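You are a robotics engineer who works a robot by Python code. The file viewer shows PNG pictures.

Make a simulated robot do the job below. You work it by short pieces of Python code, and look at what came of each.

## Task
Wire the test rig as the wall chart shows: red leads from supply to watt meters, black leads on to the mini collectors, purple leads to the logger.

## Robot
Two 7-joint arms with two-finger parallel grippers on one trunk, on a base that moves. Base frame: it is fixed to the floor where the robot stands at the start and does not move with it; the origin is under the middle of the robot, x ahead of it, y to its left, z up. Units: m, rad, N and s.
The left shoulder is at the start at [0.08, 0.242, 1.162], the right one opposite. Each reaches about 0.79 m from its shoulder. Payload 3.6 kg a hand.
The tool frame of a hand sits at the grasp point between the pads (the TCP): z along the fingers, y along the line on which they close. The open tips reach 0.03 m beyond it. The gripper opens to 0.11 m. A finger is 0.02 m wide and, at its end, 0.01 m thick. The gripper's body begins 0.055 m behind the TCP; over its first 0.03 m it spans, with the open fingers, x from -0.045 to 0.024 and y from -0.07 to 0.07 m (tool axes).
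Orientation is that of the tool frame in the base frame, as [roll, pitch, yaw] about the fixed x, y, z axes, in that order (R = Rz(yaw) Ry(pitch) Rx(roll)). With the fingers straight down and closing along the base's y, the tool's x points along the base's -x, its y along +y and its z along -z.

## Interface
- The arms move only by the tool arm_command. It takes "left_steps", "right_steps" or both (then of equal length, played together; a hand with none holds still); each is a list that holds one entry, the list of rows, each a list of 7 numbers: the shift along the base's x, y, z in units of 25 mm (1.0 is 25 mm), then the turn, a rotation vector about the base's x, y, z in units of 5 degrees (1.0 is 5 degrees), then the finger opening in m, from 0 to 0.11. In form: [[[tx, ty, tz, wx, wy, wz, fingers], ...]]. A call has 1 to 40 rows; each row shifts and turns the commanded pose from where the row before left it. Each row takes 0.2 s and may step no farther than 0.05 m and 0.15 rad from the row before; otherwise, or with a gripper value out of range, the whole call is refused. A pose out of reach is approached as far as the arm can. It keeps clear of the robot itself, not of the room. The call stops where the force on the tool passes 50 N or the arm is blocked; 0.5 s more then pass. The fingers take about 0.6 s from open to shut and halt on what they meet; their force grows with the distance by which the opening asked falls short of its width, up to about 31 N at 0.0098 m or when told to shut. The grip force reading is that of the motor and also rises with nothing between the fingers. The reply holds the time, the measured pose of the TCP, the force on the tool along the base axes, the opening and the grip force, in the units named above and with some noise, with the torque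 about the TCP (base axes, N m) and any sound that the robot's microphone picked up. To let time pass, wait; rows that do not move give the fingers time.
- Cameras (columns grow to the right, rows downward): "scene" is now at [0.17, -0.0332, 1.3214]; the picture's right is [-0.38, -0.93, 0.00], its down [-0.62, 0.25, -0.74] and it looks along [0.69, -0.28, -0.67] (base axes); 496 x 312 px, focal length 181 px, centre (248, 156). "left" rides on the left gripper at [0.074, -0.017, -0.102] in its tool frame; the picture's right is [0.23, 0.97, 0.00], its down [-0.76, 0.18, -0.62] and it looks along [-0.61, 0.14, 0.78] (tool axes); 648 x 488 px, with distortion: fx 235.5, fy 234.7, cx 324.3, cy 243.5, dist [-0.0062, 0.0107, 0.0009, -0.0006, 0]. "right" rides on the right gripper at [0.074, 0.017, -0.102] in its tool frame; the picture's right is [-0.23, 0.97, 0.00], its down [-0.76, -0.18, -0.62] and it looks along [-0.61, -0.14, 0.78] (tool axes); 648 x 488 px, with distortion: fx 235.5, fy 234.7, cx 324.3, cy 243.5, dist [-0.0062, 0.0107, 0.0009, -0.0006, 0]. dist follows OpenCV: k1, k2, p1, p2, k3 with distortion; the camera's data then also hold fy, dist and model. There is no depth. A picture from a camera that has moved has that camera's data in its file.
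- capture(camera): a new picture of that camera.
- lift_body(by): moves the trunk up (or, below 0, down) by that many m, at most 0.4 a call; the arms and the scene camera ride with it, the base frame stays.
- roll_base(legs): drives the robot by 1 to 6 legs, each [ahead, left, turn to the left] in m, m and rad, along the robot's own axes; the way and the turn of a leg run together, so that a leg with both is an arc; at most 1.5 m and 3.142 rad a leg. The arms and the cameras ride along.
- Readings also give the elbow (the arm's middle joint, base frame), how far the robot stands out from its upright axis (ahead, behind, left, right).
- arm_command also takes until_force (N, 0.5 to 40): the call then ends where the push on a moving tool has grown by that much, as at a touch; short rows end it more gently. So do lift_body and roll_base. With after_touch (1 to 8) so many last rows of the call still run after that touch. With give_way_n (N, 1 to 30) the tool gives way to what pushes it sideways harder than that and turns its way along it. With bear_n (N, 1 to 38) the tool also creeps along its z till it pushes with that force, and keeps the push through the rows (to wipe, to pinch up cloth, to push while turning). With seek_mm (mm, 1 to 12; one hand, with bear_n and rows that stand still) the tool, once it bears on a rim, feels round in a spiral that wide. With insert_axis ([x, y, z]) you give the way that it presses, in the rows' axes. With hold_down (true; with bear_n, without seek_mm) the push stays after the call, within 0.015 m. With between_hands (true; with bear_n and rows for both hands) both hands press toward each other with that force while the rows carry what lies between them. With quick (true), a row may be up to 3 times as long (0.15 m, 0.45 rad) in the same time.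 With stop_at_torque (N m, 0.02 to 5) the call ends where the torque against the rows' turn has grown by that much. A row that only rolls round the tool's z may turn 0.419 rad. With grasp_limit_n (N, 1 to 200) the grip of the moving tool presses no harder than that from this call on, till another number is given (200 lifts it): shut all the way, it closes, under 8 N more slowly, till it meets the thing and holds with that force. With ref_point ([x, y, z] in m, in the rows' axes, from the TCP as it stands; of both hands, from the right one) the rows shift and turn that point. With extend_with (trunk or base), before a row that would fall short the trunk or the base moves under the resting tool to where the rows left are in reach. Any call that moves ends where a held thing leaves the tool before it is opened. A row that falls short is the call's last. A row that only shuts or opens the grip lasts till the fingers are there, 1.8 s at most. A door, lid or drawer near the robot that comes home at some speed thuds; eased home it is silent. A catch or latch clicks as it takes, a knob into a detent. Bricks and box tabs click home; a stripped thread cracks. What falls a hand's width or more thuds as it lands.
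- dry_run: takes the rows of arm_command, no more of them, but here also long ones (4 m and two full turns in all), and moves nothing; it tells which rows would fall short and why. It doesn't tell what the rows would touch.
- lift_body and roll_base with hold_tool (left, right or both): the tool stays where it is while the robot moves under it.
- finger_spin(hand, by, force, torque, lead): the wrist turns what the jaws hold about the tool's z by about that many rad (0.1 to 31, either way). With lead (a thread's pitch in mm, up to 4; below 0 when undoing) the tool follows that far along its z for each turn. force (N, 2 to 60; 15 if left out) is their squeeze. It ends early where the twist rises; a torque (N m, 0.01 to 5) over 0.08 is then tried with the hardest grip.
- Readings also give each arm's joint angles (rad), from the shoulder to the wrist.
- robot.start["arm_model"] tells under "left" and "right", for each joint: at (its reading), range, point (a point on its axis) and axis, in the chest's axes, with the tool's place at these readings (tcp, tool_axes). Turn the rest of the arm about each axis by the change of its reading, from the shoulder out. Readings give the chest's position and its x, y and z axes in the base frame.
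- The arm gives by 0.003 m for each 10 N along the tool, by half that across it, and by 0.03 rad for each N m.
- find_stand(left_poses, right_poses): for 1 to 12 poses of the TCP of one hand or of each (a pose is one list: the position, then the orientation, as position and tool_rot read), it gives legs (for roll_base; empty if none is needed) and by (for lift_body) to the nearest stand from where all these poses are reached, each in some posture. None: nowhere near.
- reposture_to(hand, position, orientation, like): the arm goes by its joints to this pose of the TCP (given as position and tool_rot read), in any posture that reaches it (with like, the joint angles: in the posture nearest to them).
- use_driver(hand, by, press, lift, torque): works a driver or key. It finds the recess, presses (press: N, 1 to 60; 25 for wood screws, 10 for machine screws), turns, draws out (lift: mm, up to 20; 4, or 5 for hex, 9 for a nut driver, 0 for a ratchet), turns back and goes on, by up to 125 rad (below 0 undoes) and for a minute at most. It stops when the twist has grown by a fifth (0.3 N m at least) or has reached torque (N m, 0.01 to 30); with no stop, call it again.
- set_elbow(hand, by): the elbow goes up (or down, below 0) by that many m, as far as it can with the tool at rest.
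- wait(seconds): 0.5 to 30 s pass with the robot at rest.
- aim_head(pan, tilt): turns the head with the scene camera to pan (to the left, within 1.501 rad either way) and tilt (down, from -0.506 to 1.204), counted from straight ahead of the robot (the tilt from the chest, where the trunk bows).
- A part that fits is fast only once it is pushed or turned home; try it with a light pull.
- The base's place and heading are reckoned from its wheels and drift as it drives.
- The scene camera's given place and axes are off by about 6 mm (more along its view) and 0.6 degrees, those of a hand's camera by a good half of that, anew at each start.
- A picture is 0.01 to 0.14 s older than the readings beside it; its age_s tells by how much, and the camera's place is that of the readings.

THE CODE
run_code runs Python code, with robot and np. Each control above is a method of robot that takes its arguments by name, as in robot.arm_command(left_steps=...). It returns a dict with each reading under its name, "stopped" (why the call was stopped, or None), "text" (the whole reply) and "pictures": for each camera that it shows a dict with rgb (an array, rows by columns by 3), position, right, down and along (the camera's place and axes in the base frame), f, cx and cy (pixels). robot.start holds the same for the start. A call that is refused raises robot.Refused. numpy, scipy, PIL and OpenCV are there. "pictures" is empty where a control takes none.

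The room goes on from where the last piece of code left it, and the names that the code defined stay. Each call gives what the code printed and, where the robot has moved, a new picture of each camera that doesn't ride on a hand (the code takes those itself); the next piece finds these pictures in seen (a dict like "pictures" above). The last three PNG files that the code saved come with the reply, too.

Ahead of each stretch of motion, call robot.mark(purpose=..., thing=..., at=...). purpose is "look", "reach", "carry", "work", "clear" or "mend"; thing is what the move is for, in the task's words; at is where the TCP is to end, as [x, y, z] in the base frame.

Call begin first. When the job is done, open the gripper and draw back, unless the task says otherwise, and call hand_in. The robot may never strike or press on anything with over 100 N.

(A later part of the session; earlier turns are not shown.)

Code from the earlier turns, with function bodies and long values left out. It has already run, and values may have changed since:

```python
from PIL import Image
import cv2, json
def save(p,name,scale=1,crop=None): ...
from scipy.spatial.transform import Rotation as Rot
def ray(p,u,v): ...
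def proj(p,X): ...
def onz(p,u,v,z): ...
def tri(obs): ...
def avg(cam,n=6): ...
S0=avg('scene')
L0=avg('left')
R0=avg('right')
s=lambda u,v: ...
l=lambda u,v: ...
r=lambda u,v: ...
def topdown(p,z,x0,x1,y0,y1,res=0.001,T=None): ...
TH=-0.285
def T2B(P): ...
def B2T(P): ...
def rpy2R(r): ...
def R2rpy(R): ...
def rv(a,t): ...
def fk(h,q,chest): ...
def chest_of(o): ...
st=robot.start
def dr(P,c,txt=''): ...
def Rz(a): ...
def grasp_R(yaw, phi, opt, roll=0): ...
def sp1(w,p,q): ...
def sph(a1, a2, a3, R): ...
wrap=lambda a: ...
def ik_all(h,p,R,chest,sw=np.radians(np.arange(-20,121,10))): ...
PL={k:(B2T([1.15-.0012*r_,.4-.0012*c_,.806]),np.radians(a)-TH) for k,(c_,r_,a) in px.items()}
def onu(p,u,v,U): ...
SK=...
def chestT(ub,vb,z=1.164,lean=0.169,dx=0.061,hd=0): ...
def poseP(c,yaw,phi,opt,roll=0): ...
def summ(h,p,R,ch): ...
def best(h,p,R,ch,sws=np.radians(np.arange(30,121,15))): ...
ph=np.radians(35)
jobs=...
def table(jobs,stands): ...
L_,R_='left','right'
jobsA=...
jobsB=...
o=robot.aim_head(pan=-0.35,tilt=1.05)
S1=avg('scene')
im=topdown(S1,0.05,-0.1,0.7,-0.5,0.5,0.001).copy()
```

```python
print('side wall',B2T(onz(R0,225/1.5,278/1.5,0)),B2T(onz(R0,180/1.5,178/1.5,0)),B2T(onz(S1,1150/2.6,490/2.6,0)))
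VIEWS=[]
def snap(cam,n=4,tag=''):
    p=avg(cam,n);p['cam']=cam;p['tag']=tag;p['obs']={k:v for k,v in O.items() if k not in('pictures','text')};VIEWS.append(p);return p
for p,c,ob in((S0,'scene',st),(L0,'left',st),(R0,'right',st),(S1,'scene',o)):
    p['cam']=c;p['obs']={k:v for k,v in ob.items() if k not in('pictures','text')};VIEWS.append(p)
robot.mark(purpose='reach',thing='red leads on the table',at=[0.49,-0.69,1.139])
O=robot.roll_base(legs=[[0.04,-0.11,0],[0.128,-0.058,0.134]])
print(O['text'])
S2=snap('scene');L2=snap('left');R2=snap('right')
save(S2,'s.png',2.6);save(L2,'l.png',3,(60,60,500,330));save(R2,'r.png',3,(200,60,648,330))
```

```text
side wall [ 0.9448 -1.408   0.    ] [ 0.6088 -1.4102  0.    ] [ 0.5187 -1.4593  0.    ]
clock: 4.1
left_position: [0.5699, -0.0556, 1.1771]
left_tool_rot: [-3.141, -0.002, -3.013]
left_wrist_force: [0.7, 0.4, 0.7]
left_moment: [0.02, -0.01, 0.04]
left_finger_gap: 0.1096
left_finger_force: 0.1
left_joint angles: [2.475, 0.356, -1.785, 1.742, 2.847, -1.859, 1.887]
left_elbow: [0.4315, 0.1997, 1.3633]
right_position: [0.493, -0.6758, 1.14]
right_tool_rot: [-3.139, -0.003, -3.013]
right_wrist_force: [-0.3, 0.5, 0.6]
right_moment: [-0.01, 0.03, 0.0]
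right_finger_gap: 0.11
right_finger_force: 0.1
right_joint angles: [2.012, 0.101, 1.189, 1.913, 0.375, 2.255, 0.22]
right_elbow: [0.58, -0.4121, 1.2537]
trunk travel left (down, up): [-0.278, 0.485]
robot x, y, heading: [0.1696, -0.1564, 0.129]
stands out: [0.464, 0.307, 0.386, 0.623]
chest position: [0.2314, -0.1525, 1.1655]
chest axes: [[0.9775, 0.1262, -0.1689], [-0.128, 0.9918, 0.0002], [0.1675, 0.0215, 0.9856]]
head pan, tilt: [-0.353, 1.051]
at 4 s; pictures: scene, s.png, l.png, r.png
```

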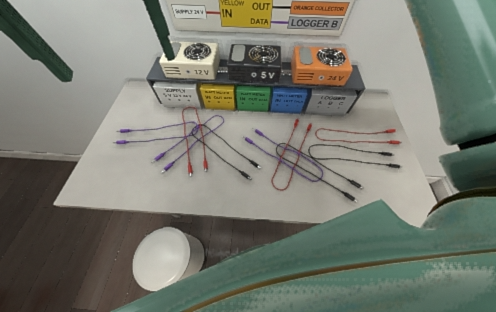

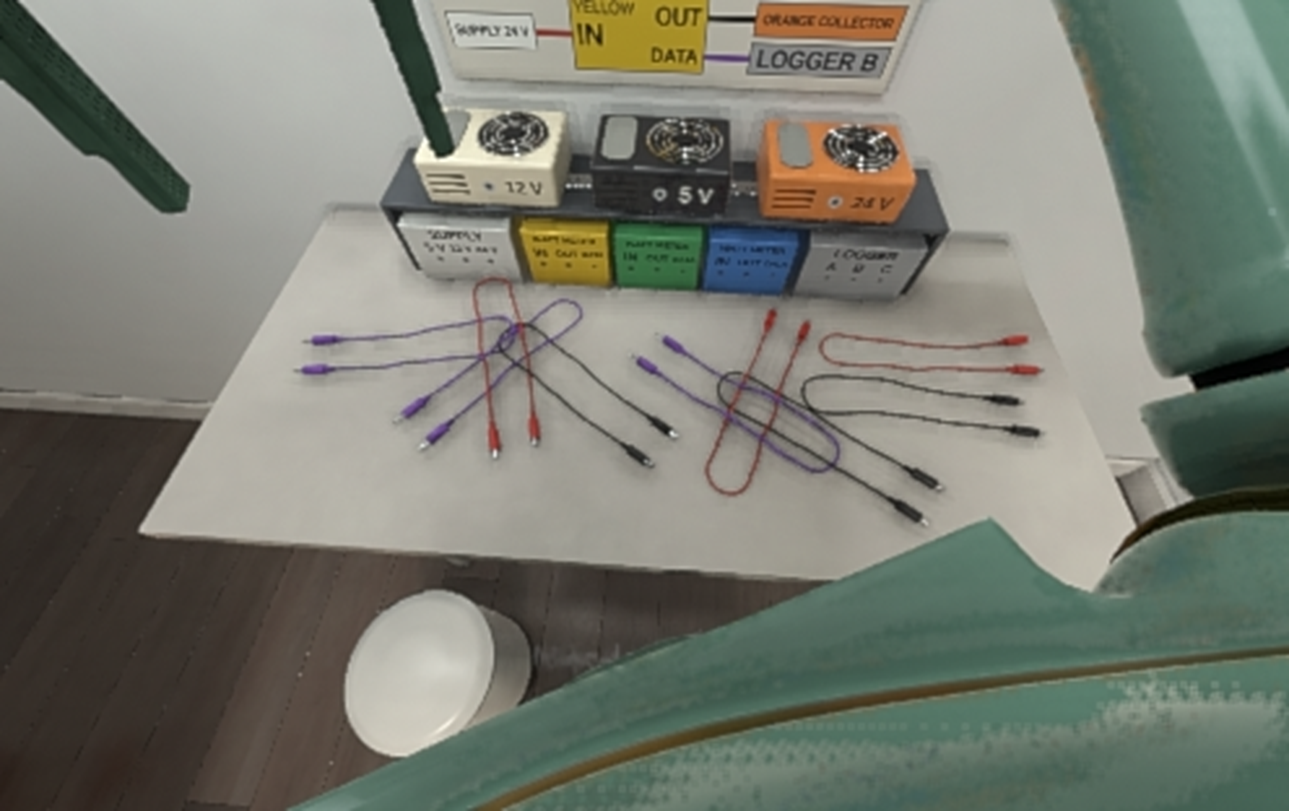

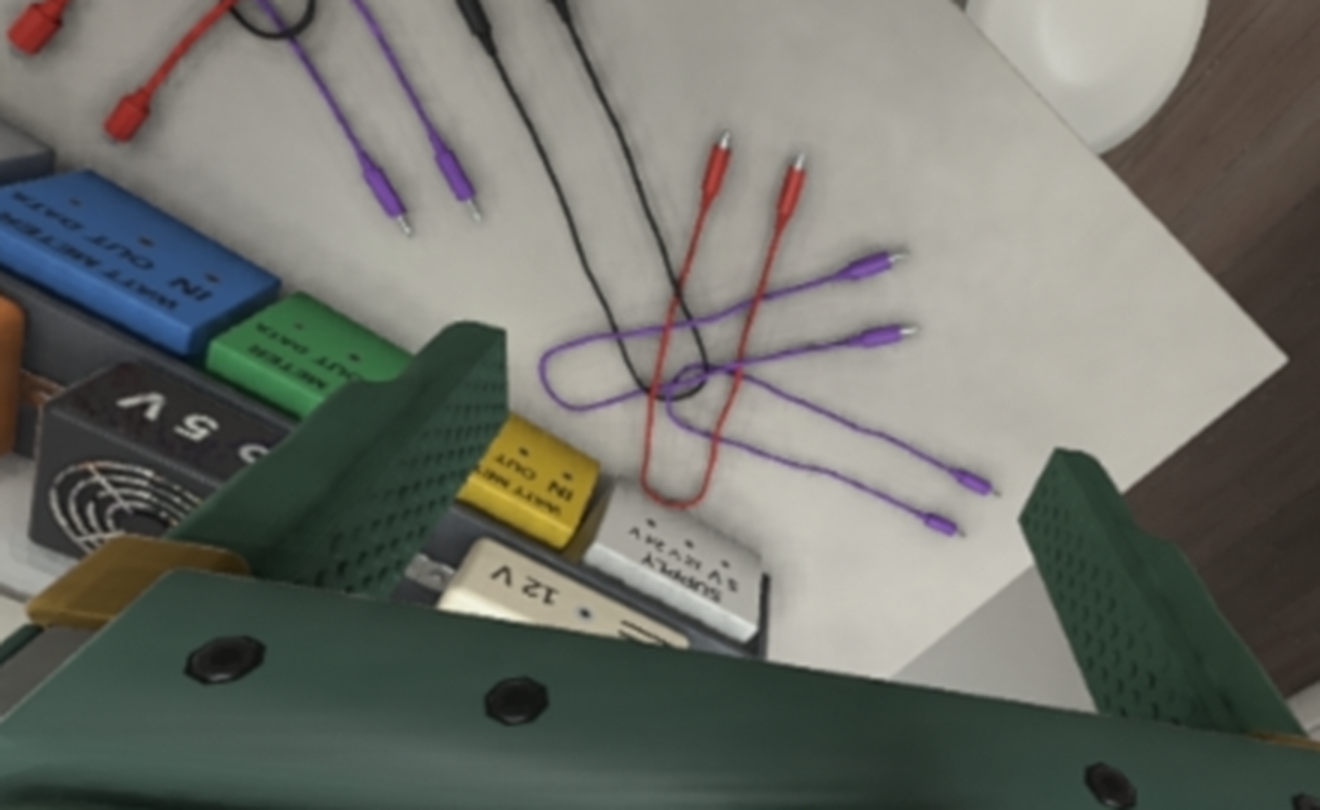

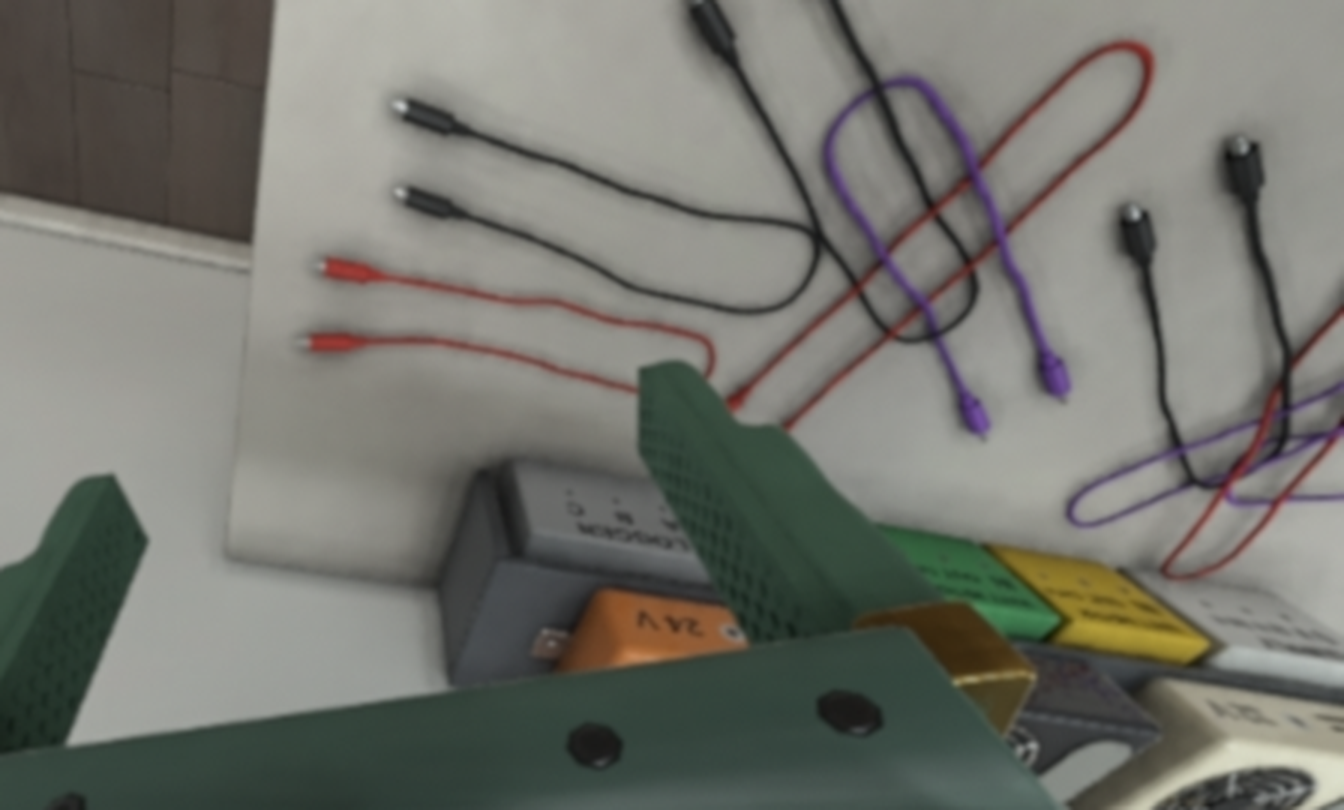

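```python
s=lambda u,v:(S2,u/2.6-.3,v/2.6-.3)
l=lambda u,v:(L2,60+u/3-.33,60+v/3-.33)
r=lambda u,v:(R2,200+u/3-.33,60+v/3-.33)
for n,ob in dict(R3a=[s(1017,340),r(328,343)],R3b=[s(1028,370),r(343,269)],P3a=[s(673,344),l(383,192),r(973,415)],P3b=[s(648,366),l(455,177),r(1053,375)],YO=[s(568,265),l(523,454),r(1089,591)],S24=[s(492,261),l(651,523),r(1204,603)],Cc=[s(488,186),l(585,613)],Co=[s(835,202),r(733,632)],LC=[s(885,284),r(571,493)]).items():
    X,e=tri(ob);print(n,B2T(X),np.array(e))
print(B2T(onz(*r(328,343),.806)),B2T(onz(*r(400,341),.806)),B2T(onz(*r(343,269),.806)))
def chT(o=None):
    c=chest_of(o or O);return B2T(c[0]),Rz(-TH)@c[1]
def poseT(h,o=None):
    o=o or O;return B2T(o[h+'_position']),Rz(-TH)@rpy2R(o[h+'_tool_rot'])
p,R=poseP(np.array([.765,-.50,.93]),np.radians(-77),np.radians(35),'B')
q0=np.array(O['right_joint angles'])
for w,q,mg,e in ik_all('right',p,R,chT(),np.radians(np.arange(30,121,15))):
    if q[5]<0: print(round(np.degrees(w)),q,round(mg,2),e)
q1=[q for w,q,mg,e in ik_all('right',p,R,chT(),[np.radians(75)]) if q[5]<0][0]
for t in np.linspace(0,1,9):
    a,b,P,_=fk('right',q0+(q1-q0)*t,chT());print(round(t,2),'tip',a+.03*b[:,2],'wrist',P[5],'elbow',P[3])
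```

```text
R3a [ 0.7639 -0.5199  0.8114] [0.0003 0.0003]
R3b [ 0.717  -0.5177  0.8118] [0.0005 0.0005]
P3a [ 0.7322 -0.0805  0.8065] [0.0026 0.0048 0.0033]
P3b [ 0.6976 -0.0493  0.8053] [0.0015 0.0039 0.0032]
YO [0.8297 0.0639 0.8433] [0.0033 0.0065 0.0067]
S24 [0.8319 0.1683 0.8378] [0.0039 0.0058 0.0033]
Cc [0.8146 0.1359 0.9664] [0.0004 0.0004]
Co [ 0.8461 -0.2547  0.9402] [0.0007 0.0007]
LC [ 0.8196 -0.3465  0.8473] [0.0031 0.0031]
[ 0.7664 -0.5197  0.806 ] [ 0.7566 -0.4747  0.806 ] [ 0.7191 -0.5175  0.806 ]
75 [ 0.0294  1.2638  0.1691  2.0026  1.8526 -2.6641 -0.0682] 0.2 [ 0.5141 -0.5622  1.0696]
90 [-0.1712  1.4732  0.2131  2.0026  1.7709 -2.3152 -0.1714] 0.51 [ 0.5216 -0.5723  1.13  ]
105 [ 0.0777  1.6872 -0.1907  2.0026  1.7379 -2.0113 -0.2291] 0.51 [ 0.5328 -0.5667  1.1903]
120 [-0.0972  1.8967 -0.1726  2.0026  1.7241 -1.7232 -0.2728] 0.51 [ 0.5471 -0.5459  1.2466]
0.0 tip [ 0.663  -0.51    1.1109] wrist [ 0.6634 -0.5098  1.3309] elbow [ 0.6716 -0.2305  1.2556]
0.12 tip [ 0.5629 -0.6339  1.1525] wrist [ 0.6574 -0.5229  1.3173] elbow [ 0.6909 -0.2683  1.1838]
0.25 tip [ 0.5192 -0.6945  1.3001] wrist [ 0.6558 -0.5227  1.3138] elbow [ 0.689  -0.3128  1.1173]
0.38 tip [ 0.5809 -0.6456  1.464 ] wrist [ 0.6637 -0.5091  1.3126] elbow [ 0.6692 -0.3618  1.0635]
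0.5 tip [ 0.7283 -0.5077  1.5179] wrist [ 0.6814 -0.4843  1.3043] elbow [ 0.6368 -0.4124  1.0275]
0.62 tip [ 0.8699 -0.3685  1.3998] wrist [ 0.7053 -0.4531  1.2808] elbow [ 0.5985 -0.4609  1.0119]
0.75 tip [ 0.9131 -0.3206  1.1751] wrist [ 0.728  -0.4214  1.2381] elbow [ 0.5614 -0.504   1.0163]
0.88 tip [ 0.8506 -0.3869  0.9863] wrist [ 0.7412 -0.3957  1.177 ] elbow [ 0.5318 -0.5386  1.0374]
1.0 tip [ 0.766  -0.5045  0.9233] wrist [ 0.7377 -0.3815  1.1035] elbow [ 0.5141 -0.5622  1.0696]
at 4 s; pictures: none, as the robot has not moved
```

```python
def toB(p,R): return T2B(p),Rz(TH)@R
def show(o,h=None):
    s_='t=%s stopped=%s'%(o.get('clock'),o.get('stopped'))
    for h_ in ([h] if h else ['left','right']):
        p,R=poseT(h_,o);s_+='\n %s T%s F%s M%s gap %s grip %s q%s'%(h_,p,B2T(o[h_+'_wrist_force']).round(1),np.array(o[h_+'_moment']),o[h_+'_finger_gap'],o[h_+'_finger_force'],np.array(o[h_+'_joint angles']).round(2))
    print(s_)
    known=('clock','left_','right_','trunk','robot x','stands','chest','head pan')
    ex=[x for x in o['text'].split('\n') if not x.startswith(known)]
    if ex: print(' |',' | '.join(ex))
p,R=poseP(np.array([.735,-.52,1.04]),np.radians(-79),np.radians(30),'B')
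sol=[x for x in ik_all('right',p,R,chT(),np.radians([90,105,120])) if x[1][5]<0]
for x in sol: print(x)
pb,Rb=toB(p,R)
robot.mark(purpose='reach',thing='red lead',at=pb.tolist())
try:
    O=robot.reposture_to(hand='right',position=pb.tolist(),orientation=R2rpy(Rb).tolist(),like=sol[-2][1].tolist())
    show(O)
    R3=snap('right');save(R3,'r.png',2)
except robot.Refused as e: print('refused',e)
```

```text
(np.float64(1.5707963267948966), array([ 1.2065,  1.7608, -0.9048,  2.0507,  2.2023, -2.4538, -0.1704]), np.float64(0.40857144711382043), array([ 0.4839, -0.5884,  1.1963]))
(np.float64(1.8325957145940461), array([ 0.6745,  1.9283, -0.5389,  2.0507,  2.0915, -2.0737, -0.3592]), np.float64(0.4625558853681393), array([ 0.4768, -0.5771,  1.2577]))
(np.float64(2.0943951023931953), array([ 0.4356,  2.1181, -0.4719,  2.0507,  2.0516, -1.7485, -0.4948]), np.float64(0.4475209725912319), array([ 0.4757, -0.5512,  1.3149]))
t=14.6 stopped=None
 left T[0.5593 0.1065 1.177 ] F[ 0.4 -0.5 -0.5] M[ 0.01  0.   -0.02] gap 0.1096 grip 0.1 q[ 2.47  0.36 -1.78  1.74  2.84 -1.86  1.89]
 right T[ 0.734  -0.5101  1.0586] F[ 0.6 -0.  -0.2] M[-0.01 -0.01  0.01] gap 0.11 grip 0.2 q[ 0.66  1.93 -0.53  2.05  2.09 -2.06 -0.36]
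at 15 s; pictures: scene, r.png
```

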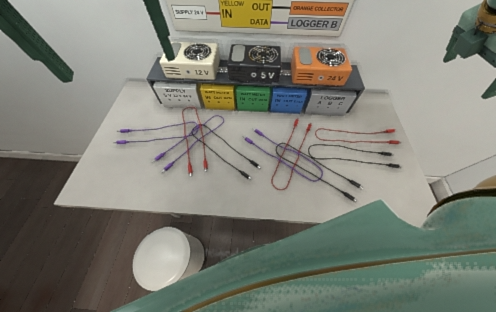

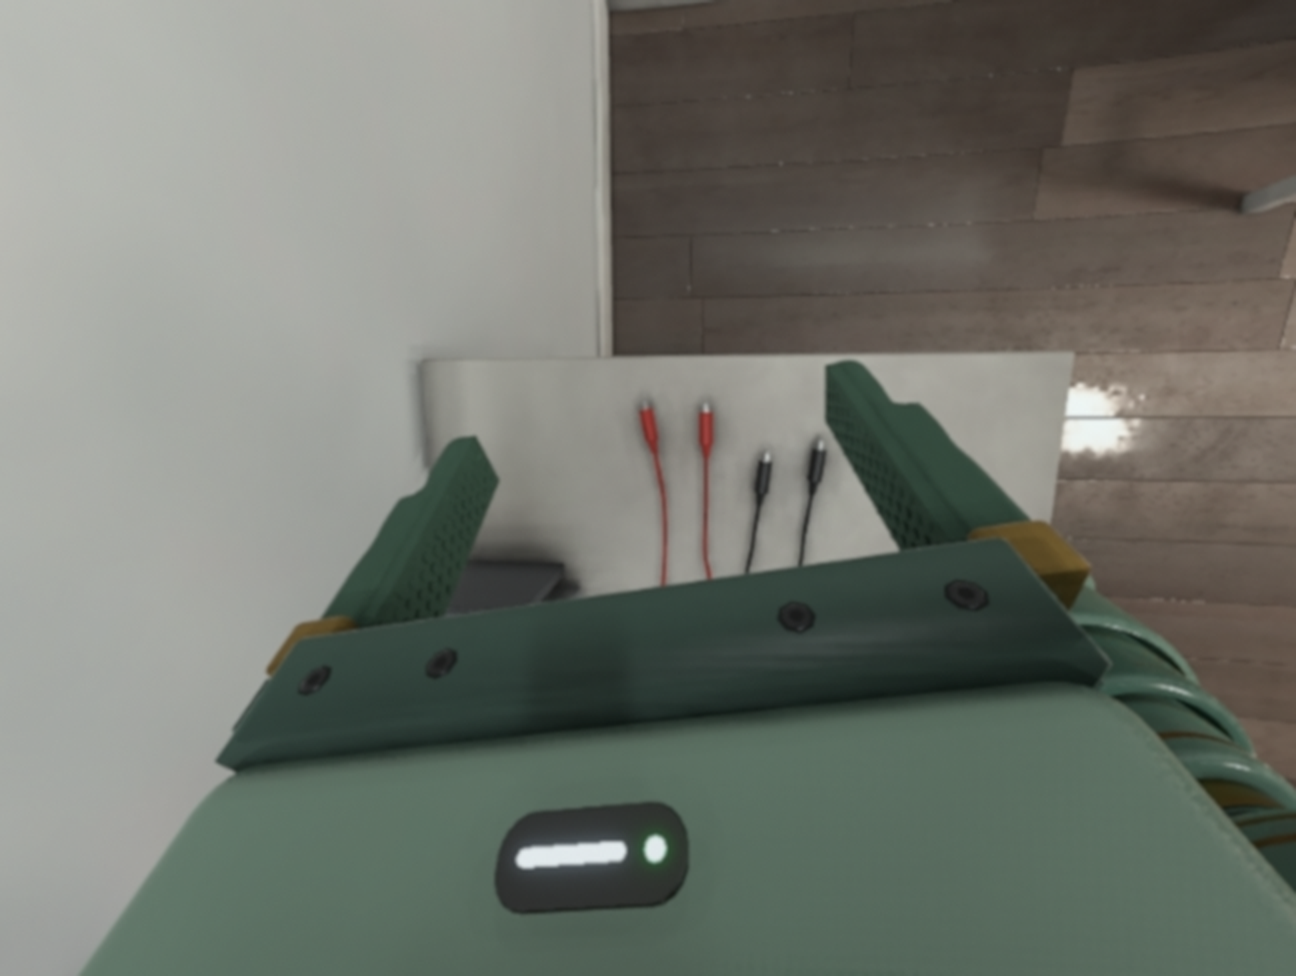

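```python
from scipy.interpolate import PchipInterpolator
RD=np.diag([1.,-1,-1])   # B, straight down, plug yaw 0
GP=0.024                 # grip point along tool z
def dec(R):
    z=R[:,2];ax=np.cross([0,0,-1.],z);n=np.linalg.norm(ax);sw=ax/n*np.arctan2(n,-z[2]) if n>1e-9 else np.zeros(3)
    M=Rot.from_rotvec(-sw).as_matrix()@R@RD.T
    return sw[:2],np.arctan2(M[1,0],M[0,0])
def comp(sw,tw): return Rot.from_rotvec([sw[0],sw[1],0]).as_matrix()@Rz(tw)@RD
def tipT(h,o=None):
    p,R=poseT(h,o);return p+GP*R[:,2],R
def plan(h,wps,vmax=0.04,wmax=0.13,nmin=3,o=None,n=None):
    # wps: (grip point, R or None, gap or None[, twist change sign hint]) in table axes
    o=o or O;g,R=tipT(h,o);sw,tw=dec(R);gap=CG.get(h,o[h+'_finger_gap'])
    K=[np.r_[g,sw,tw,gap]]
    for w in wps:
        sw,t2=dec(w[1]) if w[1] is not None else (K[-1][3:5],K[-1][5])
        d=wrap(t2-K[-1][5])
        if len(w)>3 and w[3]*d<0: d+=2*np.pi*np.sign(w[3])
        K.append(np.r_[w[0],sw,K[-1][5]+d,K[-1][6] if w[2] is None else w[2]])
    K=np.array(K);D=np.diff(K,axis=0)
    c=np.r_[0,np.cumsum(np.sqrt((np.linalg.norm(D[:,:3],axis=1)/vmax)**2+(np.linalg.norm(D[:,3:6],axis=1)/wmax)**2)+1e-3)]
    f=PchipInterpolator(c,K);ss=np.linspace(0,c[-1],400);X=f(ss)
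    Rs=[comp(x[3:5],x[5]) for x in X];Ps=np.array([x[:3]-GP*r_[:,2] for x,r_ in zip(X,Rs)])
    dw=np.linalg.norm((Rot.from_matrix(Rs[1:])*Rot.from_matrix(Rs[:-1]).inv()).as_rotvec(),axis=1)
    L=np.r_[0,np.cumsum(np.maximum(np.linalg.norm(np.diff(Ps,axis=0),axis=1)/vmax,dw/wmax)+1e-9)]
    N=n or max(nmin,int(np.ceil(L[-1]+2)))
    w_=np.minimum(1,np.minimum(np.arange(N)+.6,N-np.arange(N)-.6)/2.2);t=np.r_[0,np.cumsum(w_)]/w_.sum()*L[-1]
    X=f(np.interp(t,L,ss));Rs=[comp(x[3:5],x[5]) for x in X];Ps=[x[:3]-GP*r_[:,2] for x,r_ in zip(X,Rs)]
    rows=[]
    for i in range(1,N+1):
        rows.append([*(T2B(Ps[i]-Ps[i-1])/.025),*(T2B(Rot.from_matrix(Rs[i]@Rs[i-1].T).as_rotvec())/np.radians(5)),float(np.clip(X[i,6],0,.11))])
    return [[float(a) for a in r_] for r_ in rows],Ps,Rs
CG={'left':0.11,'right':0.11}
def dry(h,rows):
    d=robot.dry_run(**{h+'_steps':[rows]});return d['text']
def run(h,rows,quiet=False,**kw):
    global O
    O=robot.arm_command(**{h+'_steps':[rows]},**kw);CG[h]=rows[-1][6]
    if not quiet: show(O,h)
    return O
def go(h,wps,check=True,vmax=.04,wmax=.13,nmin=3,**kw):
    rows,Ps,Rs=plan(h,wps,vmax,wmax,nmin)
    return run(h,rows,**kw)
def GR(yaw,phi,roll=0): return grasp_R(np.radians(yaw),np.radians(phi),'B',np.radians(roll))
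r3=lambda u,v:(R3,u/2-.25,v/2-.25)
X,e=tri([r3(649,424),r(328,343)]);print(B2T(X),e);X2,e=tri([r3(706,427),r(343,269)]);print(B2T(X2),e)
a=B2T(onz(*r3(646,407),.806));b=B2T(onz(*r3(654,448),.806));print(a,b,np.degrees(np.arctan2(*(a-b)[1::-1])))
rows,Ps,Rs=plan('right',[(np.array([.765,-.518,.86]),GR(-75,33),.03)])
print(len(rows),dry('right',rows))
```

```text
[ 0.7595 -0.5177  0.8235] [np.float64(0.0021528930668340707), np.float64(0.0021528930668339007)]
[ 0.7162 -0.5151  0.8167] [np.float64(0.002487788904611613), np.float64(0.0024877889046115123)]
[ 0.7639 -0.5285  0.806 ] [ 0.7579 -0.4957  0.806 ] -79.58175165542728
7 every row is in reach
at 15 s; pictures: scene
```

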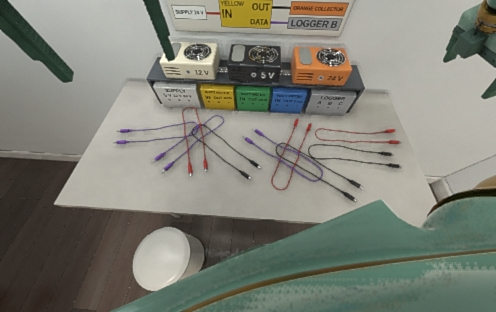

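```python
robot.mark(purpose='reach',thing='red lead plug',at=T2B([.762,-.505,.83]).tolist())
go('right',[(np.array([.762,-.514,.862]),GR(-79,33),.03)])
R4=snap('right');save(R4,'r.png',6,(240,140,440,320))
print(O['text'])
```

```text
t=16.9 stopped=None
 right T[ 0.7597 -0.5008  0.8823] F[-0.2 -0.5 -0.1] M[ 0.    0.02 -0.06] gap 0.0302 grip 0.1 q[ 0.49  1.55 -0.7   1.91  1.58 -1.91 -0.28]
 | right joints allow a turn about the tool's z of: [3.142, -2.618]
clock: 16.9
left_position: [0.5666, -0.055, 1.1771]
left_tool_rot: [-3.141, -0.002, -3.013]
left_wrist_force: [0.0, 0.0, 0.3]
left_moment: [0.0, 0.01, 0.0]
left_finger_gap: 0.1096
left_finger_force: 0.1
left_joint angles: [2.47, 0.356, -1.78, 1.744, 2.843, -1.862, 1.892]
left_elbow: [0.4344, 0.2012, 1.3598]
right_position: [0.5883, -0.6942, 0.8823]
right_tool_rot: [3.13, -0.574, -1.657]
right_wrist_force: [-0.3, -0.4, -0.1]
right_moment: [0.0, 0.02, -0.06]
right_finger_gap: 0.0302
right_finger_force: 0.1
right_joint angles: [0.492, 1.553, -0.703, 1.908, 1.576, -1.913, -0.283]
right_elbow: [0.3499, -0.6905, 1.1472]
right joints allow a turn about the tool's z of: [3.142, -2.618]
trunk travel left (down, up): [-0.278, 0.485]
robot x, y, heading: [0.1693, -0.1563, 0.128]
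stands out: [0.463, 0.307, 0.386, 0.614]
chest position: [0.2309, -0.1522, 1.1661]
chest axes: [[0.9778, 0.1259, -0.1675], [-0.1277, 0.9918, 0.0002], [0.1662, 0.0212, 0.9859]]
head pan, tilt: [-0.353, 1.051]
at 17 s; pictures: scene, r.png
```

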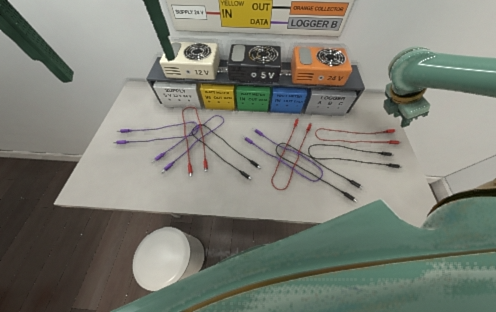

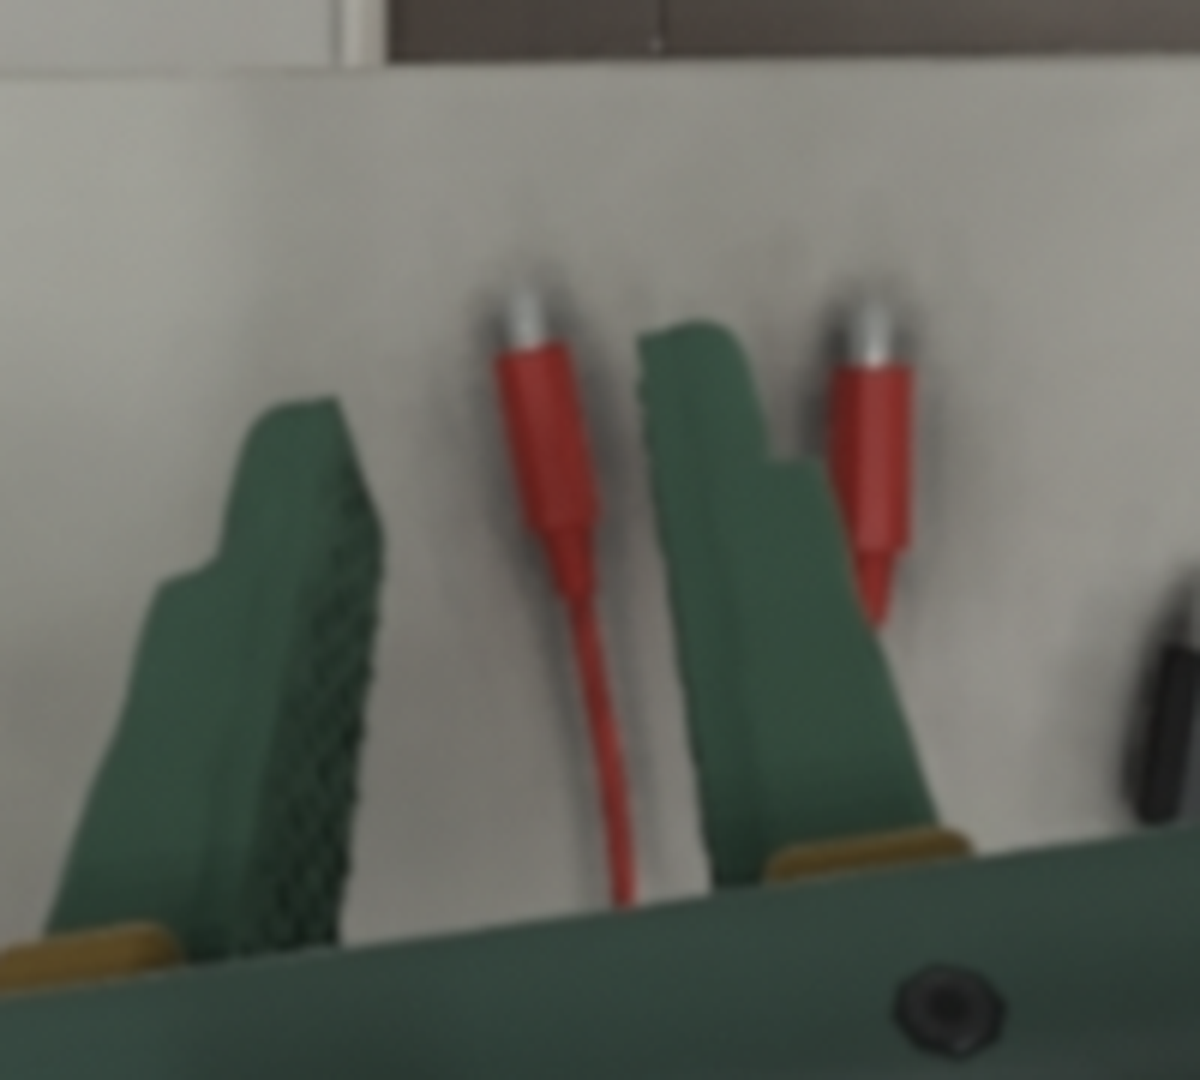

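```python
def zoom(p,c,half=(40,30),k=8,marks=None,grid=True):
    x0,y0=int(round(c[0]))-half[0],int(round(c[1]))-half[1]
    im=np.array(Image.fromarray(p['rgb']).crop((x0,y0,x0+2*half[0],y0+2*half[1])).resize((2*half[0]*k,2*half[1]*k),Image.BICUBIC))
    if grid:
        for x in range(-(-x0//10)*10,x0+2*half[0],10):
            X=int((x-x0+.5)*k);cv2.line(im,(X,0),(X,8),(255,255,0),1);cv2.putText(im,str(x),(X-12,20),0,.4,(255,255,0))
        for y in range(-(-y0//10)*10,y0+2*half[1],10):
            Y=int((y-y0+.5)*k);cv2.line(im,(0,Y),(8,Y),(255,255,0),1);cv2.putText(im,str(y),(10,Y+4),0,.4,(255,255,0))
    for m in marks or []:
        m=(np.atleast_2d(m)-[x0,y0]+.5)*k
        if len(m)==1: cv2.drawMarker(im,tuple(int(a) for a in m[0]),(0,255,255),cv2.MARKER_CROSS,7,1)
        else: cv2.polylines(im,[(m*4).round().astype(np.int32)],True,(0,255,255),1,cv2.LINE_AA,2)
    return im
def out(ims,name,cols=3):
    H=max(i.shape[0] for i in ims);W=max(i.shape[1] for i in ims)
    c=np.zeros((H*(-(-len(ims)//cols)),W*min(cols,len(ims)),3),np.uint8)
    for n,i in enumerate(ims): c[n//cols*H:n//cols*H+i.shape[0],n%cols*W:n%cols*W+i.shape[1]]=i
    Image.fromarray(c).save(name)
from scipy.special import ndtr
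from scipy.optimize import least_squares
CAL={c:np.zeros(6) for c in('left','right','scene')}
def cor(p,x=None):
    # picture with calibrated pose, in TABLE axes
    x=CAL[p['cam']] if x is None else x
    M=np.stack([p['right'],p['down'],p['along']],1);U,_,V=np.linalg.svd(M);M=Rz(-TH)@U@V
    q=dict(p);q['position']=B2T(p['position'])+M@x[:3];M=M@Rot.from_rotvec(x[3:]).as_matrix()
    q['right'],q['down'],q['along']=M.T;return q
ANG=np.linspace(0,2*np.pi,20,endpoint=False)
def cylhull(q,c,d,s0,s1,r0,r1):
    a=np.cross(d,[0,0,1.]);a/=np.linalg.norm(a);b=np.cross(d,a);ring=np.outer(np.cos(ANG),a)+np.outer(np.sin(ANG),b)
    uv=proj(q,np.r_[c+d*s0+ring*r0,c+d*s1+ring*r1]);return uv[cv2.convexHull(uv.astype(np.float32),returnPoints=False)[:,0]]
def sdf(H,XY):
    E=np.roll(H,-1,0)-H;N=np.stack([E[:,1],-E[:,0]],1);N/=np.linalg.norm(N,axis=1)[:,None]+1e-12
    if np.mean(np.sum((H-H.mean(0))*N,1))<0: N=-N
    return (XY@N.T-np.sum(H*N,1)).max(1)
def feat(rgb,col):
    r_,g,b=rgb.astype(float).T
    if col=='R': return np.clip((r_-g)/70,0,1.3).T
    if col=='P': return np.clip((b-g)/60,0,1.3).T
    return -((r_+g+b)/3/100).T
DIM=dict(L=.027,r=.0055,Lr=.011,r1=.0036,r2=.0022,rc=.0016)
def hulls(q,c,d,D=None):
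    D=D or DIM;L=D['L']
    return [cylhull(q,c,d,0,-L,D['r'],D['r']),cylhull(q,c,d,-L,-L-D['Lr'],D['r1'],D['r2']),cylhull(q,c,d,-L,-L-D['Lr']-.008,D['rc'],D['rc'])]
def dirv(yaw,pit=0): return np.array([np.cos(yaw)*np.cos(pit),np.sin(yaw)*np.cos(pit),np.sin(pit)])
def window(q,c,d,col,pad=5):
    Hs=hulls(q,c,d);A=np.vstack(Hs);lo=np.maximum(A.min(0)-pad-1,0).astype(int);hi=np.minimum(A.max(0)+pad+2,[q['rgb'].shape[1],q['rgb'].shape[0]]).astype(int)
    X,Y=np.meshgrid(np.arange(lo[0],hi[0]),np.arange(lo[1],hi[1]));XY=np.stack([X.ravel(),Y.ravel()],1)
    rgb=q['rgb'].astype(float);grn=cv2.dilate(((rgb[...,1]-rgb[...,0])>9).astype(np.uint8),np.ones((3,3)))
    m=(np.minimum(sdf(Hs[0],XY),sdf(Hs[1],XY))<pad)&(grn[XY[:,1],XY[:,0]]==0);XY=XY[m]
    return XY,feat(q['rgb'][XY[:,1],XY[:,0]],col)
def silres(q,c,d,XY,F,sig=1.,D=None):
    m=ndtr(-np.min([sdf(H,XY) for H in hulls(q,c,d,D)],0)/sig);A=np.stack([m,np.ones_like(m)],1)
    k=np.linalg.lstsq(A,F,rcond=None)[0];k[0]=max(k[0],.3);return F-m*k[0]-np.mean(F-m*k[0])
def fitplug(p,c,yaw,col,dims=False):
    # c: centre of the shoulder (front face of the body), at fixed height
    q=cor(p);x=np.array([c[0],c[1],yaw]+([DIM['L'],DIM['r'],DIM['Lr'],DIM['r1']] if dims else []))
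    for pad,sig in((12,3.),(6,1.5),(4,1.)):
        XY,F=window(q,np.r_[x[:2],c[2]],dirv(x[2]),col,pad)
        f=lambda x:silres(q,np.r_[x[:2],c[2]],dirv(x[2]),XY,F,sig,dict(DIM,L=x[3],r=x[4],Lr=x[5],r1=x[6]) if dims and pad<10 else None)
        so=least_squares(f,x,x_scale=[.001,.001,.05]+[.001]*(len(x)-3),diff_step=None);x=so.x
    return np.r_[x[:2],c[2]],x[2],np.sqrt(np.mean(so.fun**2)),x[3:]
def pz(p,c,yaw,k=6,half=(36,36),pit=0):
    q=cor(p);d=dirv(yaw,pit);return zoom(p,proj(q,c-d*.012)[0],half,k,hulls(q,c,d)[:2])
ims=[]
for p in(R2,R3,R4):
    for c,y in(([.764,-.53,.806],-79),([.718,-.53,.806],-85)):
        f=fitplug(p,np.array(c),np.radians(y),'R',dims=p is R4);print(f[0],np.degrees(f[1]),f[2:]);ims.append(pz(p,f[0],f[1]))
out(ims,'r.png')
out([zoom(R3,c,(25,25),9) for c in((240,230),(418,195),(536,176),(211,180))]+[zoom(R4,c,(25,25),9) for c in((298,216),(350,200))],'l.png')
```

```text
[ 0.7683 -0.5301  0.806 ] -77.88942327169613 (np.float64(0.07203090015627309), array([], dtype=float64))
[ 0.7197 -0.5276  0.806 ] -89.10176355313496 (np.float64(0.07739196304705573), array([], dtype=float64))
[ 0.7644 -0.5269  0.806 ] -78.80258151368024 (np.float64(0.07899301720186355), array([], dtype=float64))
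[ 0.7167 -0.5235  0.806 ] -89.40445150280918 (np.float64(0.08799107569419537), array([], dtype=float64))
[ 0.7643 -0.5265  0.806 ] -78.4869595431797 (np.float64(0.06241957380327422), array([0.0256, 0.0053, 0.0104, 0.0037]))
[ 0.7165 -0.5238  0.806 ] -88.43076958827626 (np.float64(0.12442009237045348), array([0.0259, 0.0052, 0.0068, 0.0027]))
at 17 s; pictures: r.png, l.png
```

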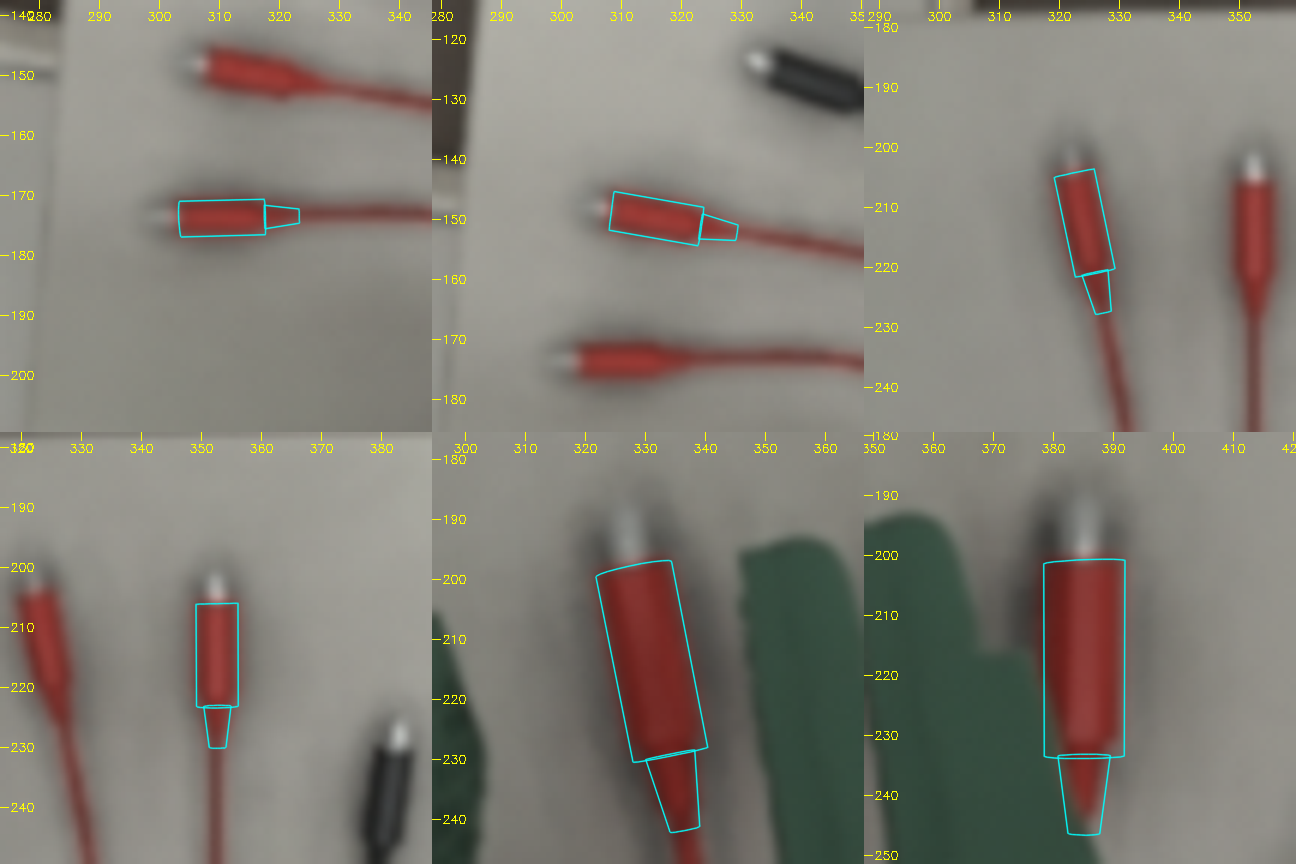

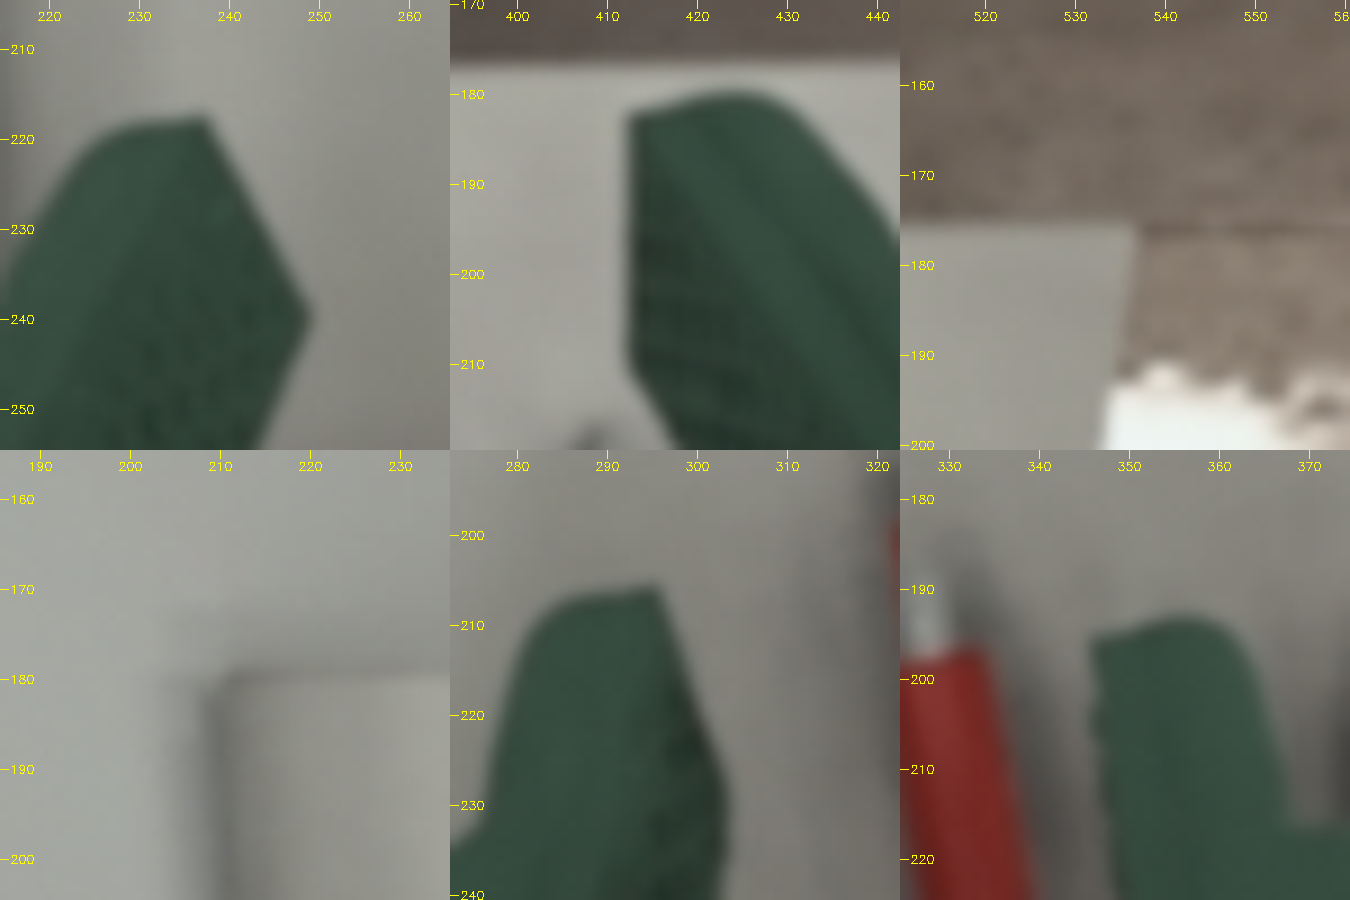

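```python
DIM.update(L=.026,r=.0052,Lr=.0105)
PG={k:[PL[k][0]+dirv(PL[k][1])*.013+[-.008,0,0],PL[k][1]] for k in PL}
def infr(q,c,mg=8):
    uv=proj(q,c)[0];h_,w_=q['rgb'].shape[:2]
    return (c-q['position'])@q['along']>0 and mg<uv[0]<w_-mg and mg<uv[1]<h_-mg
FIT={}
for nm,p,keys in(('L2',L2,'R1a R1b R2a R2b P1a P1b P2a P2b P3a P3b K1a K1b'),('R2',R2,'R3a R3b K3a K3b K2a K2b P3a P3b K1a K1b'),('R3',R3,'R3a R3b K3a K3b'),('R4',R4,'R3a R3b K3a K3b'),('S2',S2,' '.join(PG))):
    ims=[]
    for k in keys.split():
        if not infr(cor(p),PG[k][0]): continue
        f=fitplug(p,*PG[k],k[0]);FIT[nm,k]=(p,f)
        if nm!='S2': print(nm,k,f[0],round(np.degrees(f[1]),1),round(f[2],3))
        im=pz(p,f[0],f[1],5,(22,22));cv2.putText(im,nm+k,(5,210),0,.6,(255,255,255));ims.append(im)
    FIT[nm]=ims
out(FIT['L2']+FIT['R2']+FIT['R3']+FIT['R4'],'r.png',6);out(FIT['S2'],'s.png',6)
```

```text
L2 R1a [0.5678 0.1118 0.806 ] 197.6 0.058
L2 R1b [0.5854 0.0695 0.806 ] 194.8 0.065
L2 R2a [ 0.7879 -0.2131  0.806 ] -19.0 0.082
L2 R2b [ 0.7701 -0.2558  0.806 ] -23.6 0.085
L2 P1a [0.7048 0.3769 0.806 ] 98.2 0.076
L2 P1b [0.6593 0.3695 0.806 ] 97.5 0.07
L2 P2a [0.6055 0.2275 0.806 ] 138.5 0.072
L2 P2b [0.5739 0.1897 0.806 ] 143.8 0.081
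L2 P3a [ 0.7353 -0.0718  0.806 ] 53.0 0.077
L2 P3b [ 0.7005 -0.0409  0.806 ] 53.3 0.074
L2 K1a [ 0.6005 -0.0845  0.806 ] -125.7 0.115
L2 K1b [ 0.5637 -0.0588  0.806 ] -123.9 0.107
R2 R3a [ 0.7682 -0.5298  0.806 ] -78.1 0.069
R2 R3b [ 0.7196 -0.5276  0.806 ] -89.2 0.072
R2 K3a [ 0.673  -0.4877  0.806 ] -96.2 0.094
R2 K3b [ 0.6322 -0.497   0.806 ] -96.8 0.122
R2 K2a [ 0.5633 -0.3665  0.806 ] -124.0 0.157
R2 K2b [ 0.5262 -0.3409  0.806 ] -123.3 0.182
R2 P3a [ 0.743  -0.0678  0.806 ] 54.6 0.083
R2 P3b [ 0.7082 -0.0371  0.806 ] 54.4 0.093
R2 K1a [ 0.6122 -0.0785  0.806 ] -126.5 0.194
R2 K1b [ 0.5745 -0.0534  0.806 ] -125.2 0.184
R3 R3a [ 0.7644 -0.5266  0.806 ] -78.9 0.073
R3 R3b [ 0.7167 -0.5237  0.806 ] -89.4 0.079
R3 K3a [ 0.6708 -0.4838  0.806 ] -96.3 0.12
R3 K3b [ 0.6302 -0.4938  0.806 ] -96.1 0.137
R4 R3a [ 0.7643 -0.5265  0.806 ] -78.5 0.067
R4 R3b [ 0.7163 -0.5239  0.806 ] -89.6 0.136
R4 K3a [ 0.672  -0.4849  0.806 ] -96.1 0.204
R4 K3b [ 0.6331 -0.4945  0.806 ] -95.6 0.189
at 17 s; pictures: r.png, s.png
```

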